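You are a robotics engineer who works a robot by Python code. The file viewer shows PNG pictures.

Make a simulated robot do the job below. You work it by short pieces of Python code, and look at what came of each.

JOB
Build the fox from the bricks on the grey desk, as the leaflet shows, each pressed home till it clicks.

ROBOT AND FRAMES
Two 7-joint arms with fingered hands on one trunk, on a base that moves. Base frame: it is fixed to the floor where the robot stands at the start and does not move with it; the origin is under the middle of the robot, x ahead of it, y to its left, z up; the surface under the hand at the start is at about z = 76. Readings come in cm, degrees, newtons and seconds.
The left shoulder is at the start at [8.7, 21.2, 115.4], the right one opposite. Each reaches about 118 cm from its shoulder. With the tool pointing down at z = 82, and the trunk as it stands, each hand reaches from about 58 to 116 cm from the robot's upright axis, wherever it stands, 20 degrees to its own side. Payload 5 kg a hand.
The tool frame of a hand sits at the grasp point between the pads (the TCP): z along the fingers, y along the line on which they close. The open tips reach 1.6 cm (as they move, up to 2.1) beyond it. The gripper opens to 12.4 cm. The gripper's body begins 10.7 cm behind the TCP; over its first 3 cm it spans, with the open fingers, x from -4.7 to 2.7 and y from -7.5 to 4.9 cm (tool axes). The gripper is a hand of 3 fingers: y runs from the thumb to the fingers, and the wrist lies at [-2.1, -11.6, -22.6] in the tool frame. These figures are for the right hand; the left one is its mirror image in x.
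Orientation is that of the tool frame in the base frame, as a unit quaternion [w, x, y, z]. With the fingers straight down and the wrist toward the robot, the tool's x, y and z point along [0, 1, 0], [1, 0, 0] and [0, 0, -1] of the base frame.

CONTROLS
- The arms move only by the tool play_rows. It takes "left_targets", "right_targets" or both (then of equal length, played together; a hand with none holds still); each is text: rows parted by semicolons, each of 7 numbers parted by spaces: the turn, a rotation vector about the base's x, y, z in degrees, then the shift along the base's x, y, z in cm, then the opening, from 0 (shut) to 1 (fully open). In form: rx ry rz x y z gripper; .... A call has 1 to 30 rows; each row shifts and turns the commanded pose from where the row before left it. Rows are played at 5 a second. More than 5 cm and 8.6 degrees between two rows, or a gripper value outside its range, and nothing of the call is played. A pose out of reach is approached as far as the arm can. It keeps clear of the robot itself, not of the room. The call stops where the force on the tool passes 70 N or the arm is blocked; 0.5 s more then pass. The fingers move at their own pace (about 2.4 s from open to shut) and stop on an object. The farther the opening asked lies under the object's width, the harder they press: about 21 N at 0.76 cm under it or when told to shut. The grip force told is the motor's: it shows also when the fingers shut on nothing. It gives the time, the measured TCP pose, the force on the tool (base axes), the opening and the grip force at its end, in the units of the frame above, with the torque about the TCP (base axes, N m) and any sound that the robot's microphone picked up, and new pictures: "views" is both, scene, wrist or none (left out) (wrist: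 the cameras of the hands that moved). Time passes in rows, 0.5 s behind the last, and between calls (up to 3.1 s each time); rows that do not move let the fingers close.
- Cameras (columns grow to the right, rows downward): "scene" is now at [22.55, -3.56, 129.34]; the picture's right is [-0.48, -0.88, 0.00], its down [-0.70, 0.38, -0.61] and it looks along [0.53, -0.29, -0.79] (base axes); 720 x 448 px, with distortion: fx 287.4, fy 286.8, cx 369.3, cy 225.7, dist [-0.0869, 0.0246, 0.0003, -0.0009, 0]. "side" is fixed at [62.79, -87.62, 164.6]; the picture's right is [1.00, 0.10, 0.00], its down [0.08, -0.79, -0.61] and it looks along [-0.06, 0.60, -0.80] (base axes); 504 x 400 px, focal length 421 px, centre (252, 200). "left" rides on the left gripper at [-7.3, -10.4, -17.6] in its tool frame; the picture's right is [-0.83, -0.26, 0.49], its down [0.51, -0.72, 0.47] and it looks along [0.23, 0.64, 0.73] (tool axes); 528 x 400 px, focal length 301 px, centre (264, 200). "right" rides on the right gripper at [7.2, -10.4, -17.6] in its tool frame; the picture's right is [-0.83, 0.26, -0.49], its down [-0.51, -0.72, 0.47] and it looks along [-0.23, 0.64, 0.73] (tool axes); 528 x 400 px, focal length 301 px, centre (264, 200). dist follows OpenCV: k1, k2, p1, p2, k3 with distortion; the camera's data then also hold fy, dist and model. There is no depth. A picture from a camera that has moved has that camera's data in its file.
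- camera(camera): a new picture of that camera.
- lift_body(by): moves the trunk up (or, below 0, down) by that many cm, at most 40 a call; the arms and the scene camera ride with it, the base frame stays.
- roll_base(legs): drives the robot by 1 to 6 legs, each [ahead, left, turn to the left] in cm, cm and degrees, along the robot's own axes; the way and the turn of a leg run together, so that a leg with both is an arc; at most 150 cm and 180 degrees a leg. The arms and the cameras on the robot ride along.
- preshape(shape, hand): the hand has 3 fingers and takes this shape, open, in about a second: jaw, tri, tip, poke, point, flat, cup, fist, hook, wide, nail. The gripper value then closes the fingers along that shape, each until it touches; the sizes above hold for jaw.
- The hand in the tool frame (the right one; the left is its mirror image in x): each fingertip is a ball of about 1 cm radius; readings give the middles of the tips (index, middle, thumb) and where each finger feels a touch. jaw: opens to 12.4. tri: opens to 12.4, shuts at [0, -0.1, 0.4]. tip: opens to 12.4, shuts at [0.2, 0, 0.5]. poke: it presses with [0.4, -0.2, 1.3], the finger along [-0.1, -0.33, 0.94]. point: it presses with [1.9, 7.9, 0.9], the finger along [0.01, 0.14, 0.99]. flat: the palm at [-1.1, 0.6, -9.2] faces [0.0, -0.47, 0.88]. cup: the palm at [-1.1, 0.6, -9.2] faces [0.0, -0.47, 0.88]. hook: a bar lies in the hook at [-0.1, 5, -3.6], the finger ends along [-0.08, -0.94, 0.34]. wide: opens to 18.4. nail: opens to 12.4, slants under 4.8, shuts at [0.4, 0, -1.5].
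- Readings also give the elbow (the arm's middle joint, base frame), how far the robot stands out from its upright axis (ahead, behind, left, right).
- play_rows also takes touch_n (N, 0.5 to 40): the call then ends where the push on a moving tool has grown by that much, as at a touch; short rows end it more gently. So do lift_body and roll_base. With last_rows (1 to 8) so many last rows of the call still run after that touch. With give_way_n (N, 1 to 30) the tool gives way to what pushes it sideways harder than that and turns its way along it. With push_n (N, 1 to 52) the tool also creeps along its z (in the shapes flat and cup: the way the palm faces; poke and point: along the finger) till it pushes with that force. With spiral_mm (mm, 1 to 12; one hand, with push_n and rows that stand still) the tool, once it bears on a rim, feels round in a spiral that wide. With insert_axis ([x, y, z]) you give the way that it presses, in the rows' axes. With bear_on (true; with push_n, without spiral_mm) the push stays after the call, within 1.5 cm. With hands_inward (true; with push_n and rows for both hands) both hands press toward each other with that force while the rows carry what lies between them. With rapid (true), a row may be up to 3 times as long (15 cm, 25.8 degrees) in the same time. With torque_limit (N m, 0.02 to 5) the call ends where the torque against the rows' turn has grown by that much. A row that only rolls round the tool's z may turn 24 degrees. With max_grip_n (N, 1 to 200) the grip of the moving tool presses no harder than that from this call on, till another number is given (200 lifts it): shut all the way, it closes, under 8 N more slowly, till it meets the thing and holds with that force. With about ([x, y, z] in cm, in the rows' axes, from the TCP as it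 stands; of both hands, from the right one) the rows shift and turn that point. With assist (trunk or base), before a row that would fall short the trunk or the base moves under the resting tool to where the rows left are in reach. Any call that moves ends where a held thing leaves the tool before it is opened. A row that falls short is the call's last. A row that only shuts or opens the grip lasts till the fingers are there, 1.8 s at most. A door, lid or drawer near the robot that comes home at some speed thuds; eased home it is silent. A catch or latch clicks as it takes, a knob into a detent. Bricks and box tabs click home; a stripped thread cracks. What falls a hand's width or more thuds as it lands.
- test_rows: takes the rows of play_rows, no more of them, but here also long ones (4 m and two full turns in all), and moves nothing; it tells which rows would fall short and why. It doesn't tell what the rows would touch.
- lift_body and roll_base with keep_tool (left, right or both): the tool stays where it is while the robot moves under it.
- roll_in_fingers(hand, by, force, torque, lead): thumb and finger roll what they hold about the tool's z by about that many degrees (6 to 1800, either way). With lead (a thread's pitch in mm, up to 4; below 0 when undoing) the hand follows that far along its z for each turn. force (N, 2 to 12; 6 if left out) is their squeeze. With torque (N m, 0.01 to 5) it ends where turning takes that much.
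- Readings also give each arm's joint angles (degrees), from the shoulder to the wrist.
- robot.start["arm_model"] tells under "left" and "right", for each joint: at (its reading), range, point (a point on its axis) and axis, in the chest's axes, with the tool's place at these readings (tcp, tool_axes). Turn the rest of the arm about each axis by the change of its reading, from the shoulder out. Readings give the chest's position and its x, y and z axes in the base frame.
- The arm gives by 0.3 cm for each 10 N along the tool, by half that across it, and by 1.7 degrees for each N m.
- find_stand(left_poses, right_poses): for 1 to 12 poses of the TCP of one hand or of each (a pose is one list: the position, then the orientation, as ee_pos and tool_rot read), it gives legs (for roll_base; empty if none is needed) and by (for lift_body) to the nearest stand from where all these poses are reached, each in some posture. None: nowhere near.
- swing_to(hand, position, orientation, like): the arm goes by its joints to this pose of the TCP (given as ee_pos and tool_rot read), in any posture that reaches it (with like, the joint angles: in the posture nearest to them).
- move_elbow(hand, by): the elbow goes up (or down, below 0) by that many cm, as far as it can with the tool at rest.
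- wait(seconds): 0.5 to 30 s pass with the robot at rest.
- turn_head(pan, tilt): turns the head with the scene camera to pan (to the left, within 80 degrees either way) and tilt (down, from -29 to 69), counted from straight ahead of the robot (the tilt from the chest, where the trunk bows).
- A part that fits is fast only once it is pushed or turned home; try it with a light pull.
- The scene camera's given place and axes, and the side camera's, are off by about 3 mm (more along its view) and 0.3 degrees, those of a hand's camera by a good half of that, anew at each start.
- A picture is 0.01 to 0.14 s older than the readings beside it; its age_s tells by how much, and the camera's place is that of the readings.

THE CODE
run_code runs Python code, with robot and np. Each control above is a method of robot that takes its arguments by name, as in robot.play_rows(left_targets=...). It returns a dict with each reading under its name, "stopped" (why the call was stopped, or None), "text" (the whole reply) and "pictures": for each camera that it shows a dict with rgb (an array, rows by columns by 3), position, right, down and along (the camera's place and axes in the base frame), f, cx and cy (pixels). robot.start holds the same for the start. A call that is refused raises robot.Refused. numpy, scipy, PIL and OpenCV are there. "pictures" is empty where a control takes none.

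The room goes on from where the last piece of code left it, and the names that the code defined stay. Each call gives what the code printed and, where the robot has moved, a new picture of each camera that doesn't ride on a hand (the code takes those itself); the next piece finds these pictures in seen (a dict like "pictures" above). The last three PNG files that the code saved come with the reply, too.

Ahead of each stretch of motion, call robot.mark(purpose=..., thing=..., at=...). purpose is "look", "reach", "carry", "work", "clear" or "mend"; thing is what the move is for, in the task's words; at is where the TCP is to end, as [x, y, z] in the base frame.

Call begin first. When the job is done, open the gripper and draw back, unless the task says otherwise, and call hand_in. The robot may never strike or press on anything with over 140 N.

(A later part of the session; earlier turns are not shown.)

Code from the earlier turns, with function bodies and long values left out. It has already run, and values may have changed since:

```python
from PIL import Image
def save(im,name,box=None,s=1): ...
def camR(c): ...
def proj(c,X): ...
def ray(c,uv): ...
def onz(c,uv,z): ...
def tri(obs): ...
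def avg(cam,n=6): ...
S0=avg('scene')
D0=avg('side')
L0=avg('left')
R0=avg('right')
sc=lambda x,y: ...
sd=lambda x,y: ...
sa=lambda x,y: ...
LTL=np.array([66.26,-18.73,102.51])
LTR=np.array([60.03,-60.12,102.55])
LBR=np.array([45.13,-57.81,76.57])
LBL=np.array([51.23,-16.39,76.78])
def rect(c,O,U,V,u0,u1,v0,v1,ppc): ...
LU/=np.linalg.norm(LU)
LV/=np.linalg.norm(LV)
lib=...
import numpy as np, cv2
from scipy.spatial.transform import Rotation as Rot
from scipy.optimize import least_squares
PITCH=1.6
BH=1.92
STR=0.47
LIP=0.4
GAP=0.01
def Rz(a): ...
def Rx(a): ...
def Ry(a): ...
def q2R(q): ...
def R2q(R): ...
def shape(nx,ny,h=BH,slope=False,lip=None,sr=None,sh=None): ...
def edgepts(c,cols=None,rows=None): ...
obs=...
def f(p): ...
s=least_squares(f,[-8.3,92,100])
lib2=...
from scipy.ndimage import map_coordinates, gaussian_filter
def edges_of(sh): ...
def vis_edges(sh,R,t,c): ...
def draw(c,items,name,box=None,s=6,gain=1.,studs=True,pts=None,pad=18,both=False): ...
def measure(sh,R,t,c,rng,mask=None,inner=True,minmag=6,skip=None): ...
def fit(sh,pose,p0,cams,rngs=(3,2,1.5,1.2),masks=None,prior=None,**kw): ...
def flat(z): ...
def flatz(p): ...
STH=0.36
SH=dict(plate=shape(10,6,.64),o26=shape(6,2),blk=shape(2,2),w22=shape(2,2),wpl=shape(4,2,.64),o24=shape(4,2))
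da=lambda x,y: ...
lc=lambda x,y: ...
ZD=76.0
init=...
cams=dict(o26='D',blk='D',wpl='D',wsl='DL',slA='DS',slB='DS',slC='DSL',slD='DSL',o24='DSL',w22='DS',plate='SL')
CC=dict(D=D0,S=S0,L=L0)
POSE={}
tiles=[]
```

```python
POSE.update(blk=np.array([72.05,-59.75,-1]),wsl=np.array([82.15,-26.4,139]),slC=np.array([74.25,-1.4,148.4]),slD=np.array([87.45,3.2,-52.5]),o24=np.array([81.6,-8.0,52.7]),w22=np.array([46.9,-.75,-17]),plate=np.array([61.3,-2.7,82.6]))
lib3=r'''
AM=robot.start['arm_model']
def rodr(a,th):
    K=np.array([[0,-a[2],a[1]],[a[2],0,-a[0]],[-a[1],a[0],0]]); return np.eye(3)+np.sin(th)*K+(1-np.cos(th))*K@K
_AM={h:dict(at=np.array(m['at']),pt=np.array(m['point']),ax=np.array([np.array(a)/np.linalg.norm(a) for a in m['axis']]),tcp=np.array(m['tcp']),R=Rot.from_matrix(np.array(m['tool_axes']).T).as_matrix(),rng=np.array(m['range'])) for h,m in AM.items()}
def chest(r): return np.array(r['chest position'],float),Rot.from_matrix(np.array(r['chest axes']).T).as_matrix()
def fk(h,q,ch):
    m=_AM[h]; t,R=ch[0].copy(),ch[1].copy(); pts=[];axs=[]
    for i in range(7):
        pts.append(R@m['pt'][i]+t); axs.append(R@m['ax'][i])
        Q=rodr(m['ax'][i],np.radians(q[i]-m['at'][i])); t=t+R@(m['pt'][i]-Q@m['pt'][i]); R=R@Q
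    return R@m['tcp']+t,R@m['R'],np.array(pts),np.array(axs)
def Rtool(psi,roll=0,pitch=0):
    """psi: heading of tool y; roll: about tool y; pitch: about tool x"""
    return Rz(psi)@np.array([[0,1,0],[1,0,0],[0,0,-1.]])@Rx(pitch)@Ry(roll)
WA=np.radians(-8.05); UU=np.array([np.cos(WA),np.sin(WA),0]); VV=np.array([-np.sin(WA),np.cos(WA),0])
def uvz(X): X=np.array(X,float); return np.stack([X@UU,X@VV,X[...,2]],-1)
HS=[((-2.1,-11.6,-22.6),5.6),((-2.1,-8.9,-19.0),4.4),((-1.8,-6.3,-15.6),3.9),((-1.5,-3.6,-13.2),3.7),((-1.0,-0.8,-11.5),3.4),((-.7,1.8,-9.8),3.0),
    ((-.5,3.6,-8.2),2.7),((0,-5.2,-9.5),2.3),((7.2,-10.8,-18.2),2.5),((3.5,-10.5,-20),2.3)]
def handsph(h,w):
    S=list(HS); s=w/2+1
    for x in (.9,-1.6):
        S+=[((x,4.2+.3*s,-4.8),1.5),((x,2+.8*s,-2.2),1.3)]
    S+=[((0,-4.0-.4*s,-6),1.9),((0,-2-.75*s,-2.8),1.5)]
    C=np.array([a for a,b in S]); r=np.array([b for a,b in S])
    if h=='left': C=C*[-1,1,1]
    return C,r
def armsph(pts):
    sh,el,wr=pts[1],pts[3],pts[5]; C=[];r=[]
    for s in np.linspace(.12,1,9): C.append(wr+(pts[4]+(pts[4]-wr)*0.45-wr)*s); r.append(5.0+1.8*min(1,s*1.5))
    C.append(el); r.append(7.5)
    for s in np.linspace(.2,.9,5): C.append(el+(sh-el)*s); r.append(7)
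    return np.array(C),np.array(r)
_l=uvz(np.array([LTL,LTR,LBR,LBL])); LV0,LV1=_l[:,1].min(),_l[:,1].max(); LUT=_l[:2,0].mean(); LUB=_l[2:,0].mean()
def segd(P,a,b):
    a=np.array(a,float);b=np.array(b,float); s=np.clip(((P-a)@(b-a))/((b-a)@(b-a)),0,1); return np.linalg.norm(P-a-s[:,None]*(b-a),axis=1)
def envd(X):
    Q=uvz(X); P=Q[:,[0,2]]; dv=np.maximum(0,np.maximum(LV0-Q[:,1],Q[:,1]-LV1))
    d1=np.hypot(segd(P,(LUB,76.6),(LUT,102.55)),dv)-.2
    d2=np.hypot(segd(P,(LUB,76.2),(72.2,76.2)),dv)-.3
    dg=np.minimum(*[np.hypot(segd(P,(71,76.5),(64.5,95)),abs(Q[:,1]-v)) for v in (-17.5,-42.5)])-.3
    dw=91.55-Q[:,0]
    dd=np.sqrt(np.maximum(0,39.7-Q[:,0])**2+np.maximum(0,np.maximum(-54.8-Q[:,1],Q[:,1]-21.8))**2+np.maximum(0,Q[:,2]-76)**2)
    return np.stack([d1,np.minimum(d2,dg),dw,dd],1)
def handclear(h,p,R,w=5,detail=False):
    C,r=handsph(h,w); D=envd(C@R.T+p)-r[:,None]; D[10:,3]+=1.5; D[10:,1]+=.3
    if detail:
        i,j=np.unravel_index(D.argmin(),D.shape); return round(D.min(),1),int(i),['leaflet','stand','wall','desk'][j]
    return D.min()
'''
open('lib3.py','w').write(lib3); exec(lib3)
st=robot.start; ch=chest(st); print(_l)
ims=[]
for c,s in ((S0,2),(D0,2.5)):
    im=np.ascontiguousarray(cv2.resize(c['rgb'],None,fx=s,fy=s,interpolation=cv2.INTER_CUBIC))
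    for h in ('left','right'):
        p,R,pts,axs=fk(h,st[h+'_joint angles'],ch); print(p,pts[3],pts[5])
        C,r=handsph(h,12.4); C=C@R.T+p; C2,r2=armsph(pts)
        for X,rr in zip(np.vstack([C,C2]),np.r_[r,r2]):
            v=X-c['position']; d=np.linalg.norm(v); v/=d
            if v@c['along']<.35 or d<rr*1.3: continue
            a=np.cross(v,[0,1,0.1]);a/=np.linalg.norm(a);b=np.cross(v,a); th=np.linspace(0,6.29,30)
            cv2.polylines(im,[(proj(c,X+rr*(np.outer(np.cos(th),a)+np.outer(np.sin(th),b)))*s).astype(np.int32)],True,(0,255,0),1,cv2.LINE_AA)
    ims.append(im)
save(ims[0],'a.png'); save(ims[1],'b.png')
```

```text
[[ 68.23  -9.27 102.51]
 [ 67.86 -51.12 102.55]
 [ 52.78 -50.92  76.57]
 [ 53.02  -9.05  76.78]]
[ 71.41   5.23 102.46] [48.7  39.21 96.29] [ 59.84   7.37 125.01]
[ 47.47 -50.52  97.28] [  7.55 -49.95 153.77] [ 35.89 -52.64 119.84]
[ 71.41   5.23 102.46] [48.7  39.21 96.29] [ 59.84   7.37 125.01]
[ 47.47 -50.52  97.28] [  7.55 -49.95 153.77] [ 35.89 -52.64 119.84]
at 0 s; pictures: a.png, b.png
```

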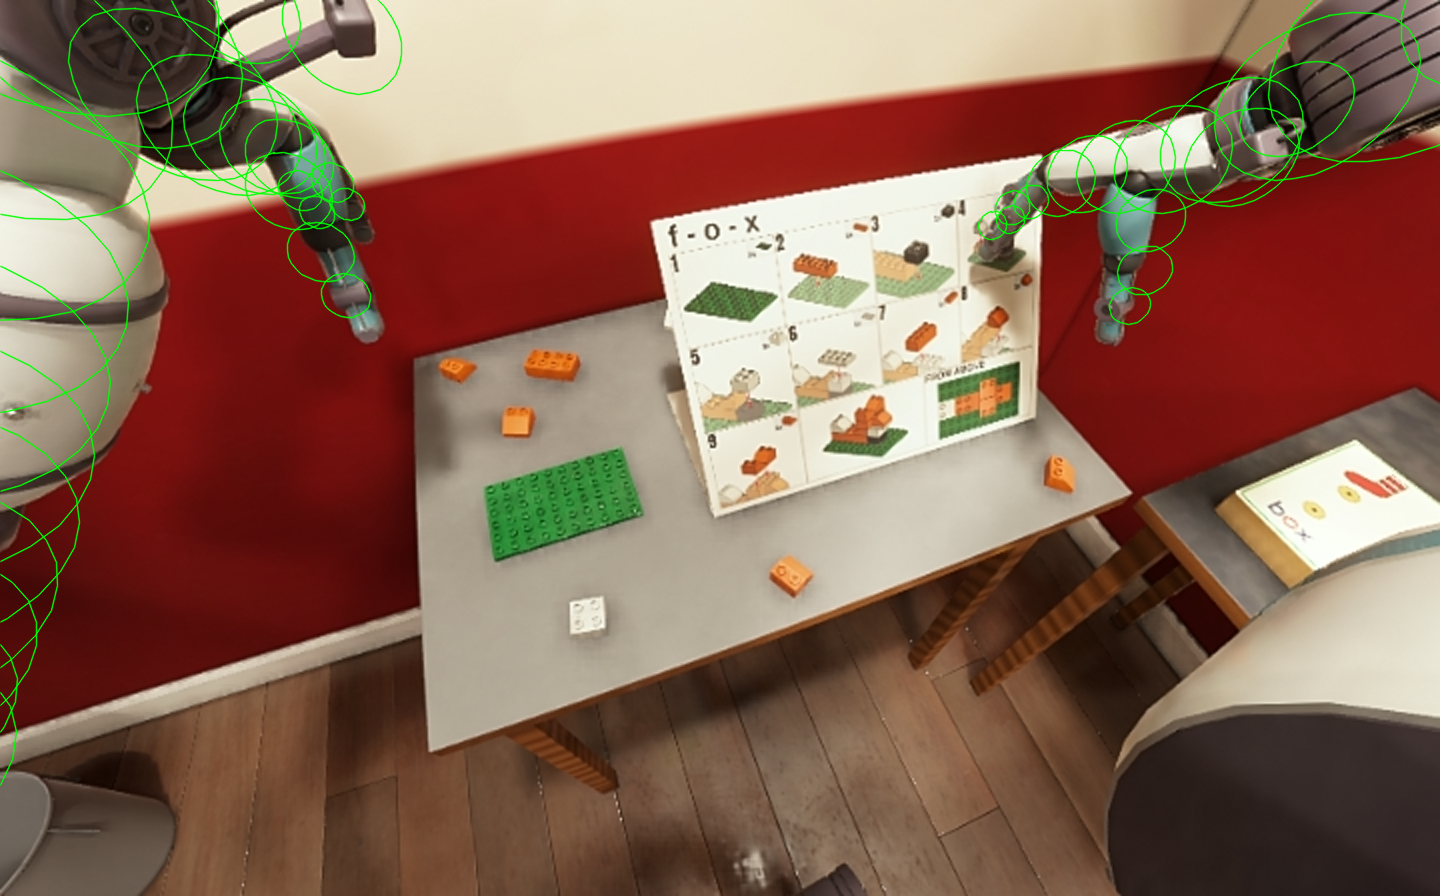

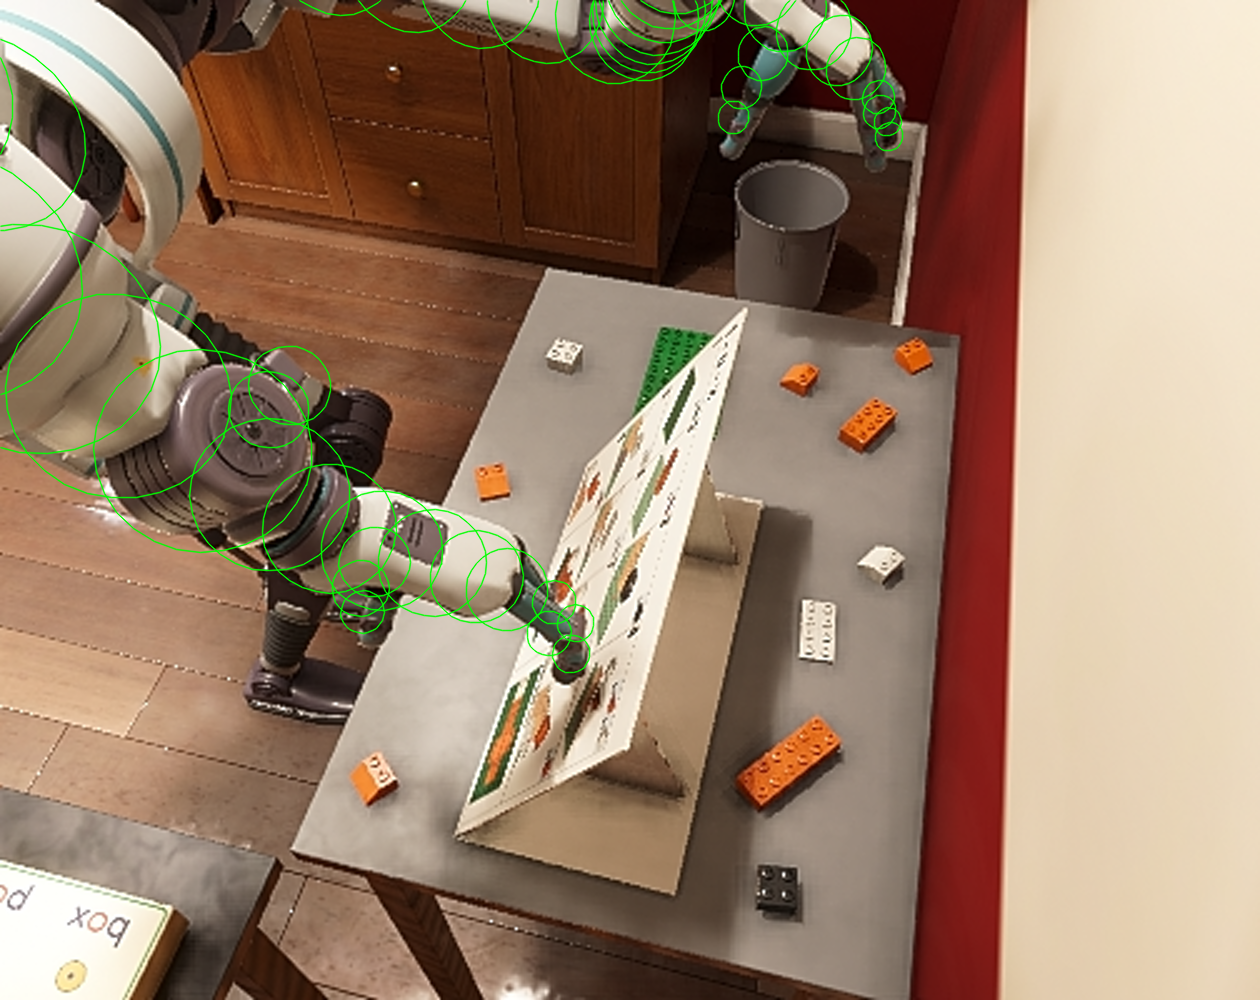

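```python
lib4=r'''
def swivel(h,pts):
    sh,el,wr=pts[1],pts[3],pts[5]; n=wr-sh; n=n/np.linalg.norm(n); up=np.array([0,0,1.])-n*n[2]; up/=np.linalg.norm(up)
    out=np.cross(up,n)*(1 if h=='left' else -1); e=el-sh
    return np.degrees(np.arctan2(e@out,e@up))   # 0 elbow on top, 90 outward, 180 under
def ik(h,p,R,ch,q0,sw=None,it=40,lim=True):
    q=np.array(q0,float); rg=_AM[h]['rng']
    for k in range(it):
        P,Q,pts,ax=fk(h,q,ch)
        e=np.r_[(p-P)/20,Rot.from_matrix(R@Q.T).as_rotvec()]
        J=np.vstack([np.cross(ax,P-pts).T/20,ax.T])
        if sw is not None:
            s0=swivel(h,pts); js=np.zeros(7)
            for i in range(4):
                pp=pts.copy(); pp[i+1:]+=np.cross(ax[i],pts[i+1:]-pts[i])*1e-4; js[i]=np.radians((swivel(h,pp)-s0+180)%360-180)/1e-4
            J=np.vstack([J,js*.5]); e=np.r_[e,.5*np.radians((sw-s0+180)%360-180)]
        if np.abs(e).max()<5e-4: return q,True
        dq=J.T@np.linalg.solve(J@J.T+1e-4*np.eye(len(e)),e); m=np.abs(dq).max()
        q=q+np.degrees(dq*min(1,.5/m))
        if lim: q=np.clip(q,rg[:,0],rg[:,1])
    return q,False
def wrap(a): return (np.array(a)+180)%360-180
def iks(h,p,R,ch,sw):
    """all wrist branches for a swivel"""
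    rg=_AM[h]['rng']; wr=p+R@np.array([-2.1 if h=='right' else 2.1,-11.6,-22.6]); sh=ch[0]+ch[1]@_AM[h]['pt'][1]
    if not 28<np.linalg.norm(wr-sh)<92.5: return []
    q,ok=ik(h,p,R,ch,[60,70,-40,90,0,-50,0] ,sw,lim=False)
    if not ok: return []
    out=[]
    for a in (q,np.r_[q[0]+180,180-q[1],q[2]+180,q[3:]]):
        for b in (a,np.r_[a[:4],a[4]+180,-a[5],a[6]+180]):
            b=wrap(b)
            if np.all(b>rg[:,0]-12) and np.all(b<rg[:,1]+12):
                b,ok=ik(h,p,R,ch,b,sw,it=12)
                if ok: out.append(b)
    return out
def margin(h,q): rg=_AM[h]['rng']; return min((q-rg[:,0]).min(),(rg[:,1]-q).min())
def armclear(h,q,ch,detail=False):
    P,Q,pts,ax=fk(h,q,ch); C,r=armsph(pts); D=envd(C)-r[:,None]
    if detail:
        i,j=np.unravel_index(D.argmin(),D.shape); return round(D.min(),1),int(i),['leaflet','stand','wall','desk'][j]
    return D.min()
def mkchest(u,v,hd,z=138,pitch=0,fw=0):
    b=UU*u+VV*v; return b+Rz(hd)@np.array([fw,0,z]),Rz(hd)@Ry(pitch)
'''
open('lib4.py','w').write(lib4); exec(lib4)
print('corner',uvz(onz(S0,(612,30),100.1)),'table2',uvz(onz(S0,(568,253),70)),uvz(onz(D0,(112,342),70)),tri([(S0,(568,252)),(D0,(111,342))]))
for k in POSE: print(k,uvz([*POSE[k][:2],0])[:2],wrap(POSE[k][2]+8.05))
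# hand-only clearance per grasp
G=[('o26',90,4.6),('o26',-90,4.6),('o26',0,11.4),('o26',180,11.4),('blk',0,4.6),('blk',90,4.6),('blk',-90,4.6),('wpl',0,7.6),('wpl',180,7.6),('wpl',90,4.4),('wpl',-90,4.4),('wsl',-90,4.6),('wsl',90,4.6),('slD',90,4.6),('slD',-90,4.6),('slC',-90,4.6),('o24',-90,4.6)]
for k,d,w in G:
    for h in ('right','left'):
        p=np.array([*POSE[k][:2],77.8])
        print(k,d,h,'psi',wrap(POSE[k][2]+d).round(),[round(handclear(h,p,Rtool(POSE[k][2]+d,ro),w),1) for ro in (-45,-30,-20,-10,0,10,20,30,45)])
```

```text
corner [  90.41 -108.17  100.1 ] table2 [ 39.74 -60.13  70.  ] [ 36.38 -54.28  70.  ] (array([ 30.22, -60.31,  74.97]), [array([1. , 0.4]), array([ 1.1, -0.2])])
o26 [ 79.16 -38.09] 51.18835422293819
blk [ 79.71 -49.07] 7.050000000000011
wpl [ 79.96 -23.8 ] 95.37824931668274
wsl [ 85.04 -14.64] 147.05
slA [ 44.13 -14.15] -61.403231923661764
slB [ 44.28 -47.91] -131.57345665676883
slC [73.71  9.01] 156.45000000000005
slD [86.14 15.41] -44.44999999999999
o24 [81.92  3.51] 60.75
w22 [46.54  5.83] -8.949999999999989
plate [61.07  5.91] 90.64999999999998
o26 90 right psi 133.0 [np.float64(1.9), np.float64(2.4), np.float64(1.4), np.float64(-1.1), np.float64(-3.6), np.float64(-6.0), np.float64(-8.3), np.float64(-10.5), np.float64(-13.2)]
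o26 90 left psi 133.0 [np.float64(1.1), np.float64(1.9), np.float64(1.1), np.float64(-1.0), np.float64(-3.0), np.float64(-5.0), np.float64(-6.7), np.float64(-8.2), np.float64(-11.3)]
o26 -90 right psi -47.0 [np.float64(2.9), np.float64(3.2), np.float64(0.5), np.float64(-1.9), np.float64(-4.1), np.float64(-5.8), np.float64(-4.5), np.float64(-3.6), np.float64(-3.3)]
o26 -90 left psi -47.0 [np.float64(2.4), np.float64(3.1), np.float64(2.0), np.float64(0.3), np.float64(-1.8), np.float64(-3.9), np.float64(-5.7), np.float64(-4.5), np.float64(-3.8)]
o26 0 right psi 43.0 [np.float64(-3.0), np.float64(-4.8), np.float64(-4.9), np.float64(-2.7), np.float64(-0.5), np.float64(1.2), np.float64(3.3), np.float64(3.1), np.float64(0.4)]
o26 0 left psi 43.0 [np.float64(-3.4), np.float64(-3.4), np.float64(-4.7), np.float64(-5.1), np.float64(-2.8), np.float64(-0.1), np.float64(3.0), np.float64(3.5), np.float64(2.7)]
o26 180 right psi -137.0 [np.float64(-11.8), np.float64(-8.8), np.float64(-7.0), np.float64(-4.9), np.float64(-2.5), np.float64(0.1), np.float64(1.3), np.float64(1.0), np.float64(0.7)]
o26 180 left psi -137.0 [np.float64(-14.1), np.float64(-10.7), np.float64(-8.0), np.float64(-5.2), np.float64(-2.1), np.float64(1.0), np.float64(1.9), np.float64(1.6), np.float64(1.2)]
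blk 0 right psi -1.0 [np.float64(-3.5), np.float64(-4.6), np.float64(-4.9), np.float64(-4.8), np.float64(-3.8), np.float64(-0.0), np.float64(0.7), np.float64(1.7), np.float64(2.4)]
blk 0 left psi -1.0 [np.float64(-2.4), np.float64(-3.9), np.float64(-4.6), np.float64(-4.9), np.float64(-4.8), np.float64(-3.9), np.float64(-0.3), np.float64(3.5), np.float64(2.9)]
blk 90 right psi 89.0 [np.float64(2.9), np.float64(3.5), np.float64(3.8), np.float64(4.0), np.float64(2.7), np.float64(-1.1), np.float64(-4.8), np.float64(-8.2), np.float64(-12.5)]
blk 90 left psi 89.0 [np.float64(2.4), np.float64(3.1), np.float64(3.5), np.float64(3.9), np.float64(0.9), np.float64(-2.2), np.float64(-4.9), np.float64(-7.2), np.float64(-9.8)]
blk -90 right psi -91.0 [np.float64(-7.2), np.float64(-4.6), np.float64(-2.2), np.float64(0.5), np.float64(2.6), np.float64(-0.7), np.float64(-3.1), np.float64(-5.1), np.float64(-4.8)]
blk -90 left psi -91.0 [np.float64(-9.7), np.float64(-5.4), np.float64(-2.0), np.float64(1.7), np.float64(3.4), np.float64(1.5), np.float64(-0.5), np.float64(-3.0), np.float64(-5.7)]
wpl 0 right psi 87.0 [np.float64(-3.4), np.float64(-0.6), np.float64(2.0), np.float64(3.7), np.float64(2.8), np.float64(-1.1), np.float64(-4.8), np.float64(-8.2), np.float64(-12.5)]
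wpl 0 left psi 87.0 [np.float64(-4.4), np.float64(-2.7), np.float64(-0.8), np.float64(1.8), np.float64(0.9), np.float64(-2.1), np.float64(-4.9), np.float64(-7.2), np.float64(-9.8)]
wpl 180 right psi -93.0 [np.float64(-7.8), np.float64(-5.2), np.float64(-2.8), np.float64(-0.1), np.float64(2.9), np.float64(-0.2), np.float64(-2.7), np.float64(-4.6), np.float64(-5.3)]
wpl 180 left psi -93.0 [np.float64(-10.3), np.float64(-6.0), np.float64(-2.6), np.float64(1.1), np.float64(3.8), np.float64(2.0), np.float64(0.0), np.float64(-2.5), np.float64(-5.2)]
wpl 90 right psi 177.0 [np.float64(-6.9), np.float64(-6.4), np.float64(-6.1), np.float64(-5.7), np.float64(-5.4), np.float64(-5.0), np.float64(-4.6), np.float64(-4.3), np.float64(-3.9)]
wpl 90 left psi 177.0 [np.float64(-7.2), np.float64(-6.8), np.float64(-6.5), np.float64(-6.1), np.float64(-5.8), np.float64(-5.4), np.float64(-5.0), np.float64(-4.7), np.float64(-4.2)]
wpl -90 right psi -3.0 [np.float64(-3.0), np.float64(-4.2), np.float64(-4.5), np.float64(-4.6), np.float64(-4.2), np.float64(-3.6), np.float64(-2.6), np.float64(-1.3), np.float64(-1.6)]
wpl -90 left psi -3.0 [np.float64(-1.4), np.float64(-3.4), np.float64(-4.1), np.float64(-4.5), np.float64(-4.6), np.float64(-4.3), np.float64(-3.6), np.float64(-2.6), np.float64(-0.6)]
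wsl -90 right psi 49.0 [np.float64(-3.6), np.float64(-1.4), np.float64(0.0), np.float64(1.6), np.float64(0.8), np.float64(0.2), np.float64(-0.9), np.float64(-3.8), np.float64(-7.4)]
wsl -90 left psi 49.0 [np.float64(-4.1), np.float64(-2.9), np.float64(-1.5), np.float64(0.5), np.float64(1.4), np.float64(0.7), np.float64(-1.0), np.float64(-3.0), np.float64(-5.2)]
wsl 90 right psi -131.0 [np.float64(-17.6), np.float64(-14.7), np.float64(-12.8), np.float64(-10.5), np.float64(-7.9), np.float64(-5.2), np.float64(-2.3), np.float64(0.5), np.float64(2.4)]
wsl 90 left psi -131.0 [np.float64(-20.1), np.float64(-16.4), np.float64(-13.5), np.float64(-10.4), np.float64(-7.2), np.float64(-3.8), np.float64(-0.6), np.float64(2.6), np.float64(2.9)]
slD 90 right psi 38.0 [np.float64(1.2), np.float64(0.7), np.float64(0.3), np.float64(-0.3), np.float64(-0.9), np.float64(-1.4), np.float64(-2.1), np.float64(-3.0), np.float64(-4.5)]
slD 90 left psi 38.0 [np.float64(1.5), np.float64(1.1), np.float64(0.8), np.float64(0.2), np.float64(-0.4), np.float64(-1.0), np.float64(-1.5), np.float64(-2.4), np.float64(-3.7)]
slD -90 right psi -142.0 [np.float64(-18.7), np.float64(-15.6), np.float64(-13.9), np.float64(-12.0), np.float64(-9.8), np.float64(-7.5), np.float64(-5.0), np.float64(-2.6), np.float64(0.9)]
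slD -90 left psi -142.0 [np.float64(-20.8), np.float64(-17.7), np.float64(-15.2), np.float64(-12.6), np.float64(-9.8), np.float64(-7.0), np.float64(-4.2), np.float64(-1.5), np.float64(2.0)]
slC -90 right psi 58.0 [np.float64(2.9), np.float64(3.5), np.float64(3.8), np.float64(2.4), np.float64(1.7), np.float64(2.9), np.float64(3.5), np.float64(3.1), np.float64(0.9)]
slC -90 left psi 58.0 [np.float64(2.4), np.float64(3.1), np.float64(3.5), np.float64(3.9), np.float64(2.5), np.float64(1.7), np.float64(2.8), np.float64(3.5), np.float64(2.9)]
o24 -90 right psi -37.0 [np.float64(1.1), np.float64(2.0), np.float64(2.4), np.float64(2.8), np.float64(3.2), np.float64(3.6), np.float64(3.5), np.float64(1.0), np.float64(-2.6)]
o24 -90 left psi -37.0 [np.float64(0.8), np.float64(1.6), np.float64(2.1), np.float64(2.4), np.float64(2.8), np.float64(3.2), np.float64(3.7), np.float64(3.1), np.float64(-0.2)]
at 0 s; pictures: none, as the robot has not moved
```

```python
import time
def P3(k,z=77.8): return np.array([*POSE[k][:2],z])
def UV(u,v,z): return UU*u+VV*v+np.array([0,0,z])
GR=dict(
 o26L=('left',P3('o26'),Rtool(-137,14)),
 o26Lx=('left',P3('o26'),Rtool(-47,-35)),
 o26R=('right',P3('o26'),Rtool(43,22)),
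 blkL=('left',P3('blk'),Rtool(-91,-3)),
 blkR=('right',P3('blk'),Rtool(89,0)),
 wplL=('left',P3('wpl'),Rtool(-93,-3)),
 wplR=('right',P3('wpl'),Rtool(87,0)),
 wslL=('left',P3('wsl'),Rtool(49,10)),
 wslR=('right',P3('wsl'),Rtool(49,0)))
def best(h,p,R,ch,sws=(0,15,30,45,60,80,100,120)):
    out=[]
    for sw in sws:
        qs=[q for q in iks(h,p,R,ch,sw) if margin(h,q)>1]
        if qs: out.append((sw,max(armclear(h,q,ch) for q in qs)))
    return out
t0=time.time()
for (u,v,hd) in [(0,0,0),(10,-15,-8),(15,-15,-8),(10,-30,-8),(15,-30,-8),(15,-20,-25)]:
    ch=mkchest(u,v,hd); print('--',u,v,hd)
    for k,(h,p,R) in GR.items():
        print('  ',k,' '.join('%d:%.1f'%a for a in best(h,p,R,ch)))
print(time.time()-t0)
```

```text
-- 0 0 0
   o26L 
   o26Lx 
   o26R 30:-1.7 45:-2.2 60:-2.8 80:-3.6 100:-4.2 120:-4.5
   blkL 
   blkR 
   wplL 
   wplR 45:2.2 60:0.9 80:-1.0 100:-3.0 120:-4.8
   wslL 
   wslR 45:1.8 60:0.9 80:-1.3 100:-3.7 120:-5.0
-- 10 -15 -8
   o26L 45:4.7 60:4.0 80:1.8 100:-0.9 120:-3.7
   o26Lx 45:0.4 60:-0.5 80:-1.8 100:-2.4 120:-2.7
   o26R 45:2.6 60:2.3 80:1.7 100:1.2 120:0.4
   blkL 45:2.2 60:1.6 80:0.4 100:-1.5 120:-3.4
   blkR 45:6.6 60:7.0 80:7.4 100:6.4 120:5.0
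   wplL 45:5.3 60:4.9 80:4.2 100:3.2 120:1.8
   wplR 45:5.3 60:3.6 80:0.9 100:-2.9 120:-4.9
   wslL 45:3.6 60:3.0 80:1.0 100:-2.1 120:-5.4
   wslR 45:4.0 60:3.1 80:0.4 100:-3.0 120:-4.7
-- 15 -15 -8
   o26L 45:4.4 60:4.4 80:3.6 100:-0.1 120:-4.3
   o26Lx 45:2.3 60:1.3 80:-0.0 100:-0.8 120:-1.2
   o26R 45:3.6 60:3.2 80:2.6 100:1.9 120:1.1
   blkL 45:4.8 60:4.0 80:2.3 100:-0.7 120:-4.2
   blkR 45:6.3 60:6.7 80:7.3 100:7.5 120:5.9
   wplL 45:5.7 60:5.9 80:5.3 100:4.3 120:3.2
   wplR 45:5.3 60:4.8 80:1.5 100:-3.0 120:-5.9
   wslL 45:5.0 60:4.4 80:2.5 100:-1.2 120:-4.7
   wslR 45:5.1 60:4.1 80:1.3 100:-3.1 120:-5.7
-- 10 -30 -8
   o26L 45:4.9 60:4.6 80:1.8 100:-1.7 120:-5.0
   o26Lx 45:0.6 60:-0.9 80:-2.8 100:-3.5 120:-4.2
   o26R 45:4.4 60:4.3 80:4.1 100:3.6 120:2.9
   blkL 45:4.5 60:3.5 80:1.4 100:-1.9 120:-5.3
   blkR 45:6.1 60:6.4 80:6.9 100:7.4 120:7.8
   wplL 45:4.9 60:4.1 80:2.9 100:1.2 120:-0.5
   wplR 45:5.6 60:4.3 80:1.6 100:-2.1 120:-5.7
   wslL 45:4.0 60:3.1 80:0.6 100:-2.9 120:-4.9
   wslR 45:4.0 60:3.3 80:1.1 100:-2.4 120:-5.7
-- 15 -30 -8
   o26L 45:4.3 60:4.5 80:3.1 100:-1.5 120:-5.9
   o26Lx 45:2.2 60:0.6 80:-1.5 100:-2.4 120:-3.3
   o26R 45:5.5 60:5.4 80:5.0 100:4.4 120:3.6
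   blkL 45:5.8 60:5.2 80:2.8 100:-1.4 120:-5.8
   blkR 45:5.6 60:6.0 80:6.6 100:7.2 120:7.7
   wplL 45:6.0 60:5.2 80:3.9 100:2.4 120:0.6
   wplR 45:5.0 60:5.1 80:2.8 100:-1.3 120:-4.7
   wslL 45:5.1 60:4.2 80:1.7 100:-2.6 120:-6.3
   wslR 45:5.3 60:4.6 80:2.5 100:-1.8 120:-5.2
-- 15 -20 -25
   o26L 45:3.5 60:3.6 80:4.0 100:1.5 120:-2.8
   o26Lx 45:4.3 60:3.2 80:1.4 100:0.4 120:-0.4
   o26R 45:2.9 60:2.7 80:2.3 100:1.8 120:1.1
   blkL 45:5.6 60:5.6 80:5.0 100:0.5 120:-5.6
   blkR 45:6.6 60:6.9 80:7.4 100:7.4 120:5.9
   wplL 45:5.1 60:5.4 80:5.9 100:4.8 120:3.4
   wplR 45:5.1 60:3.6 80:0.9 100:-2.7 120:-5.2
   wslL 45:6.2 60:5.8 80:4.0 100:0.0 120:-3.5
   wslR 45:3.8 60:2.9 80:0.4 100:-2.8 120:-4.6
19.42488980293274
at 0 s; pictures: none, as the robot has not moved
```

```python
LOG=[]
def show(r,hs=('left','right')):
    LOG.append(r)
    keep=[l for l in r['text'].split('\n') if not any(l.startswith(h+'_') for h in ('left','right') if h not in hs)]
    print('\n'.join(keep))
robot.mark(purpose='reach',thing='orange 2x6 brick',at=[71.5,5.2,122.4])
r=robot.lift_body(by=20); show(r)
```

```text
t: 3.0
left_ee_pos: [71.67, 5.34, 122.16]
left_tool_rot: [0.003, 0.707, 0.707, -0.001]
left_contact_force: [1.0, 0.1, 0.9]
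left_ft_torque: [0.02, 0.0, -0.02]
left_width: 12.37
left_grasp_force: 0.2
left_shape: jaw
left_fingertips: [[-0.86, 7.05, 0.39], [1.55, 7.11, 0.61], [0.01, -7.2, 0.21]]
left_joint angles: [69.9, 20.0, -37.5, 107.4, 31.2, -110.9, 44.2]
left_elbow: [42.48, 35.58, 115.31]
right_ee_pos: [47.73, -50.41, 117.19]
right_tool_rot: [-0.002, 0.707, 0.708, -0.002]
right_contact_force: [0.4, -1.1, 0.1]
right_ft_torque: [-0.03, -0.01, 0.0]
right_width: 12.38
right_grasp_force: 0.0
right_shape: jaw
right_fingertips: [[0.94, 7.12, 0.39], [-1.64, 7.22, 0.49], [0.02, -7.15, 0.19]]
right_joint angles: [6.9, 143.9, -32.9, 128.4, 58.9, -1.4, 73.8]
right_elbow: [7.25, -51.05, 173.87]
trunk travel left (down, up): [-54.7, 1.7]
robot x, y, heading: [0.01, -0.0, 0.2]
stands out: [81.3, 26.0, 44.3, 62.1]
chest position: [0.03, 0.08, 136.76]
chest axes: [[0.9819, 0.0002, -0.1893], [-0.0002, 1.0, 0.0], [0.1893, 0.0, 0.9819]]
head pan, tilt: [-28.5, 52.6]
at 3 s; pictures: scene, side
```

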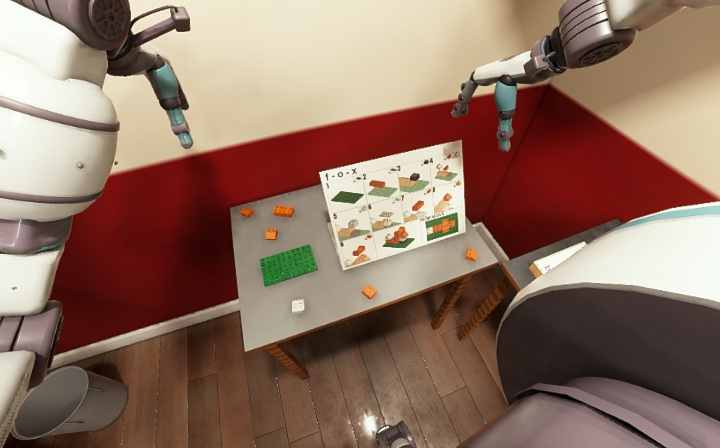

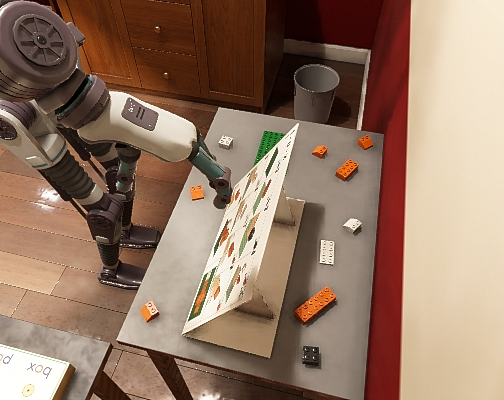

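```python
S1=avg('scene'); D1=avg('side'); L1=avg('left'); R1=avg('right')
st1=LOG[-1]
for c,h in ((L0,'left'),(R0,'right')): c['tcp']=(np.array(st[h+'_ee_pos']),q2R(st[h+'_tool_rot']))
for c,h in ((L1,'left'),(R1,'right')): c['tcp']=(np.array(st1[h+'_ee_pos']),q2R(st1[h+'_tool_rot']))
for c in (L0,L1,R0,R1):
    p,R=c['tcp']; print(R.T@(c['position']-p), (camR(c)@R).round(4).tolist())
print(S1['position'])
a=rect(S1,LTL,LU,LV,-1,43,-1,31,20); b=rect(R1,LTL,LU,LV,-1,43,-1,31,20)
save(np.hstack([a,b]),'a.png')
save(np.hstack([L1['rgb'],R1['rgb']]),'b.png',None,1.7)
print('toe',uvz(onz(D1,(145,280),3)),uvz(onz(D1,(160,240),3)),'cabinet',uvz(onz(D1,(262,108),0)),uvz(onz(D1,(100,84),0)),'bin',uvz(onz(D1,(315,120),0)))
for z in (45,50,55): print('knee',uvz(onz(D1,(123,215),z)))
print('leg',uvz(onz(S1,(303,378),0)),uvz(onz(S1,(437,329),0)),uvz(onz(S1,(461,339),0)))
save(D1['rgb'],'c.png',(0,60,260,400),4)
```

```text
[ -7.18 -10.49 -17.63] [[-0.8296, -0.2612, 0.4932], [0.5072, -0.7221, 0.4705], [0.2333, 0.6405, 0.7317]]
[ -7.4  -10.36 -17.62] [[-0.8291, -0.2637, 0.4929], [0.5085, -0.722, 0.4692], [0.2321, 0.6397, 0.7327]]
[  7.   -10.45 -17.65] [[-0.8306, 0.2633, -0.4906], [-0.5071, -0.7218, 0.471], [-0.2302, 0.6401, 0.733]]
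[  7.06 -10.38 -17.73] [[-0.8307, 0.2595, -0.4925], [-0.5056, -0.7222, 0.472], [-0.2332, 0.6411, 0.7312]]
[ 11.82  -3.56 152.33]
toe [ 11.69 -10.07   3.  ] [10.66 10.    3.  ] cabinet [ 34.79 111.54   0.  ] [-68.08 109.86   0.  ] bin [ 66.67 108.54   0.  ]
knee [11.04 -6.29 45.  ]
knee [13.69 -9.29 50.  ]
knee [ 16.34 -12.29  55.  ]
leg [45.32 19.89  0.  ] [ 43.99 -52.1    0.  ] [ 34.7  -61.38   0.  ]
at 3 s; pictures: a.png, b.png, c.png
```

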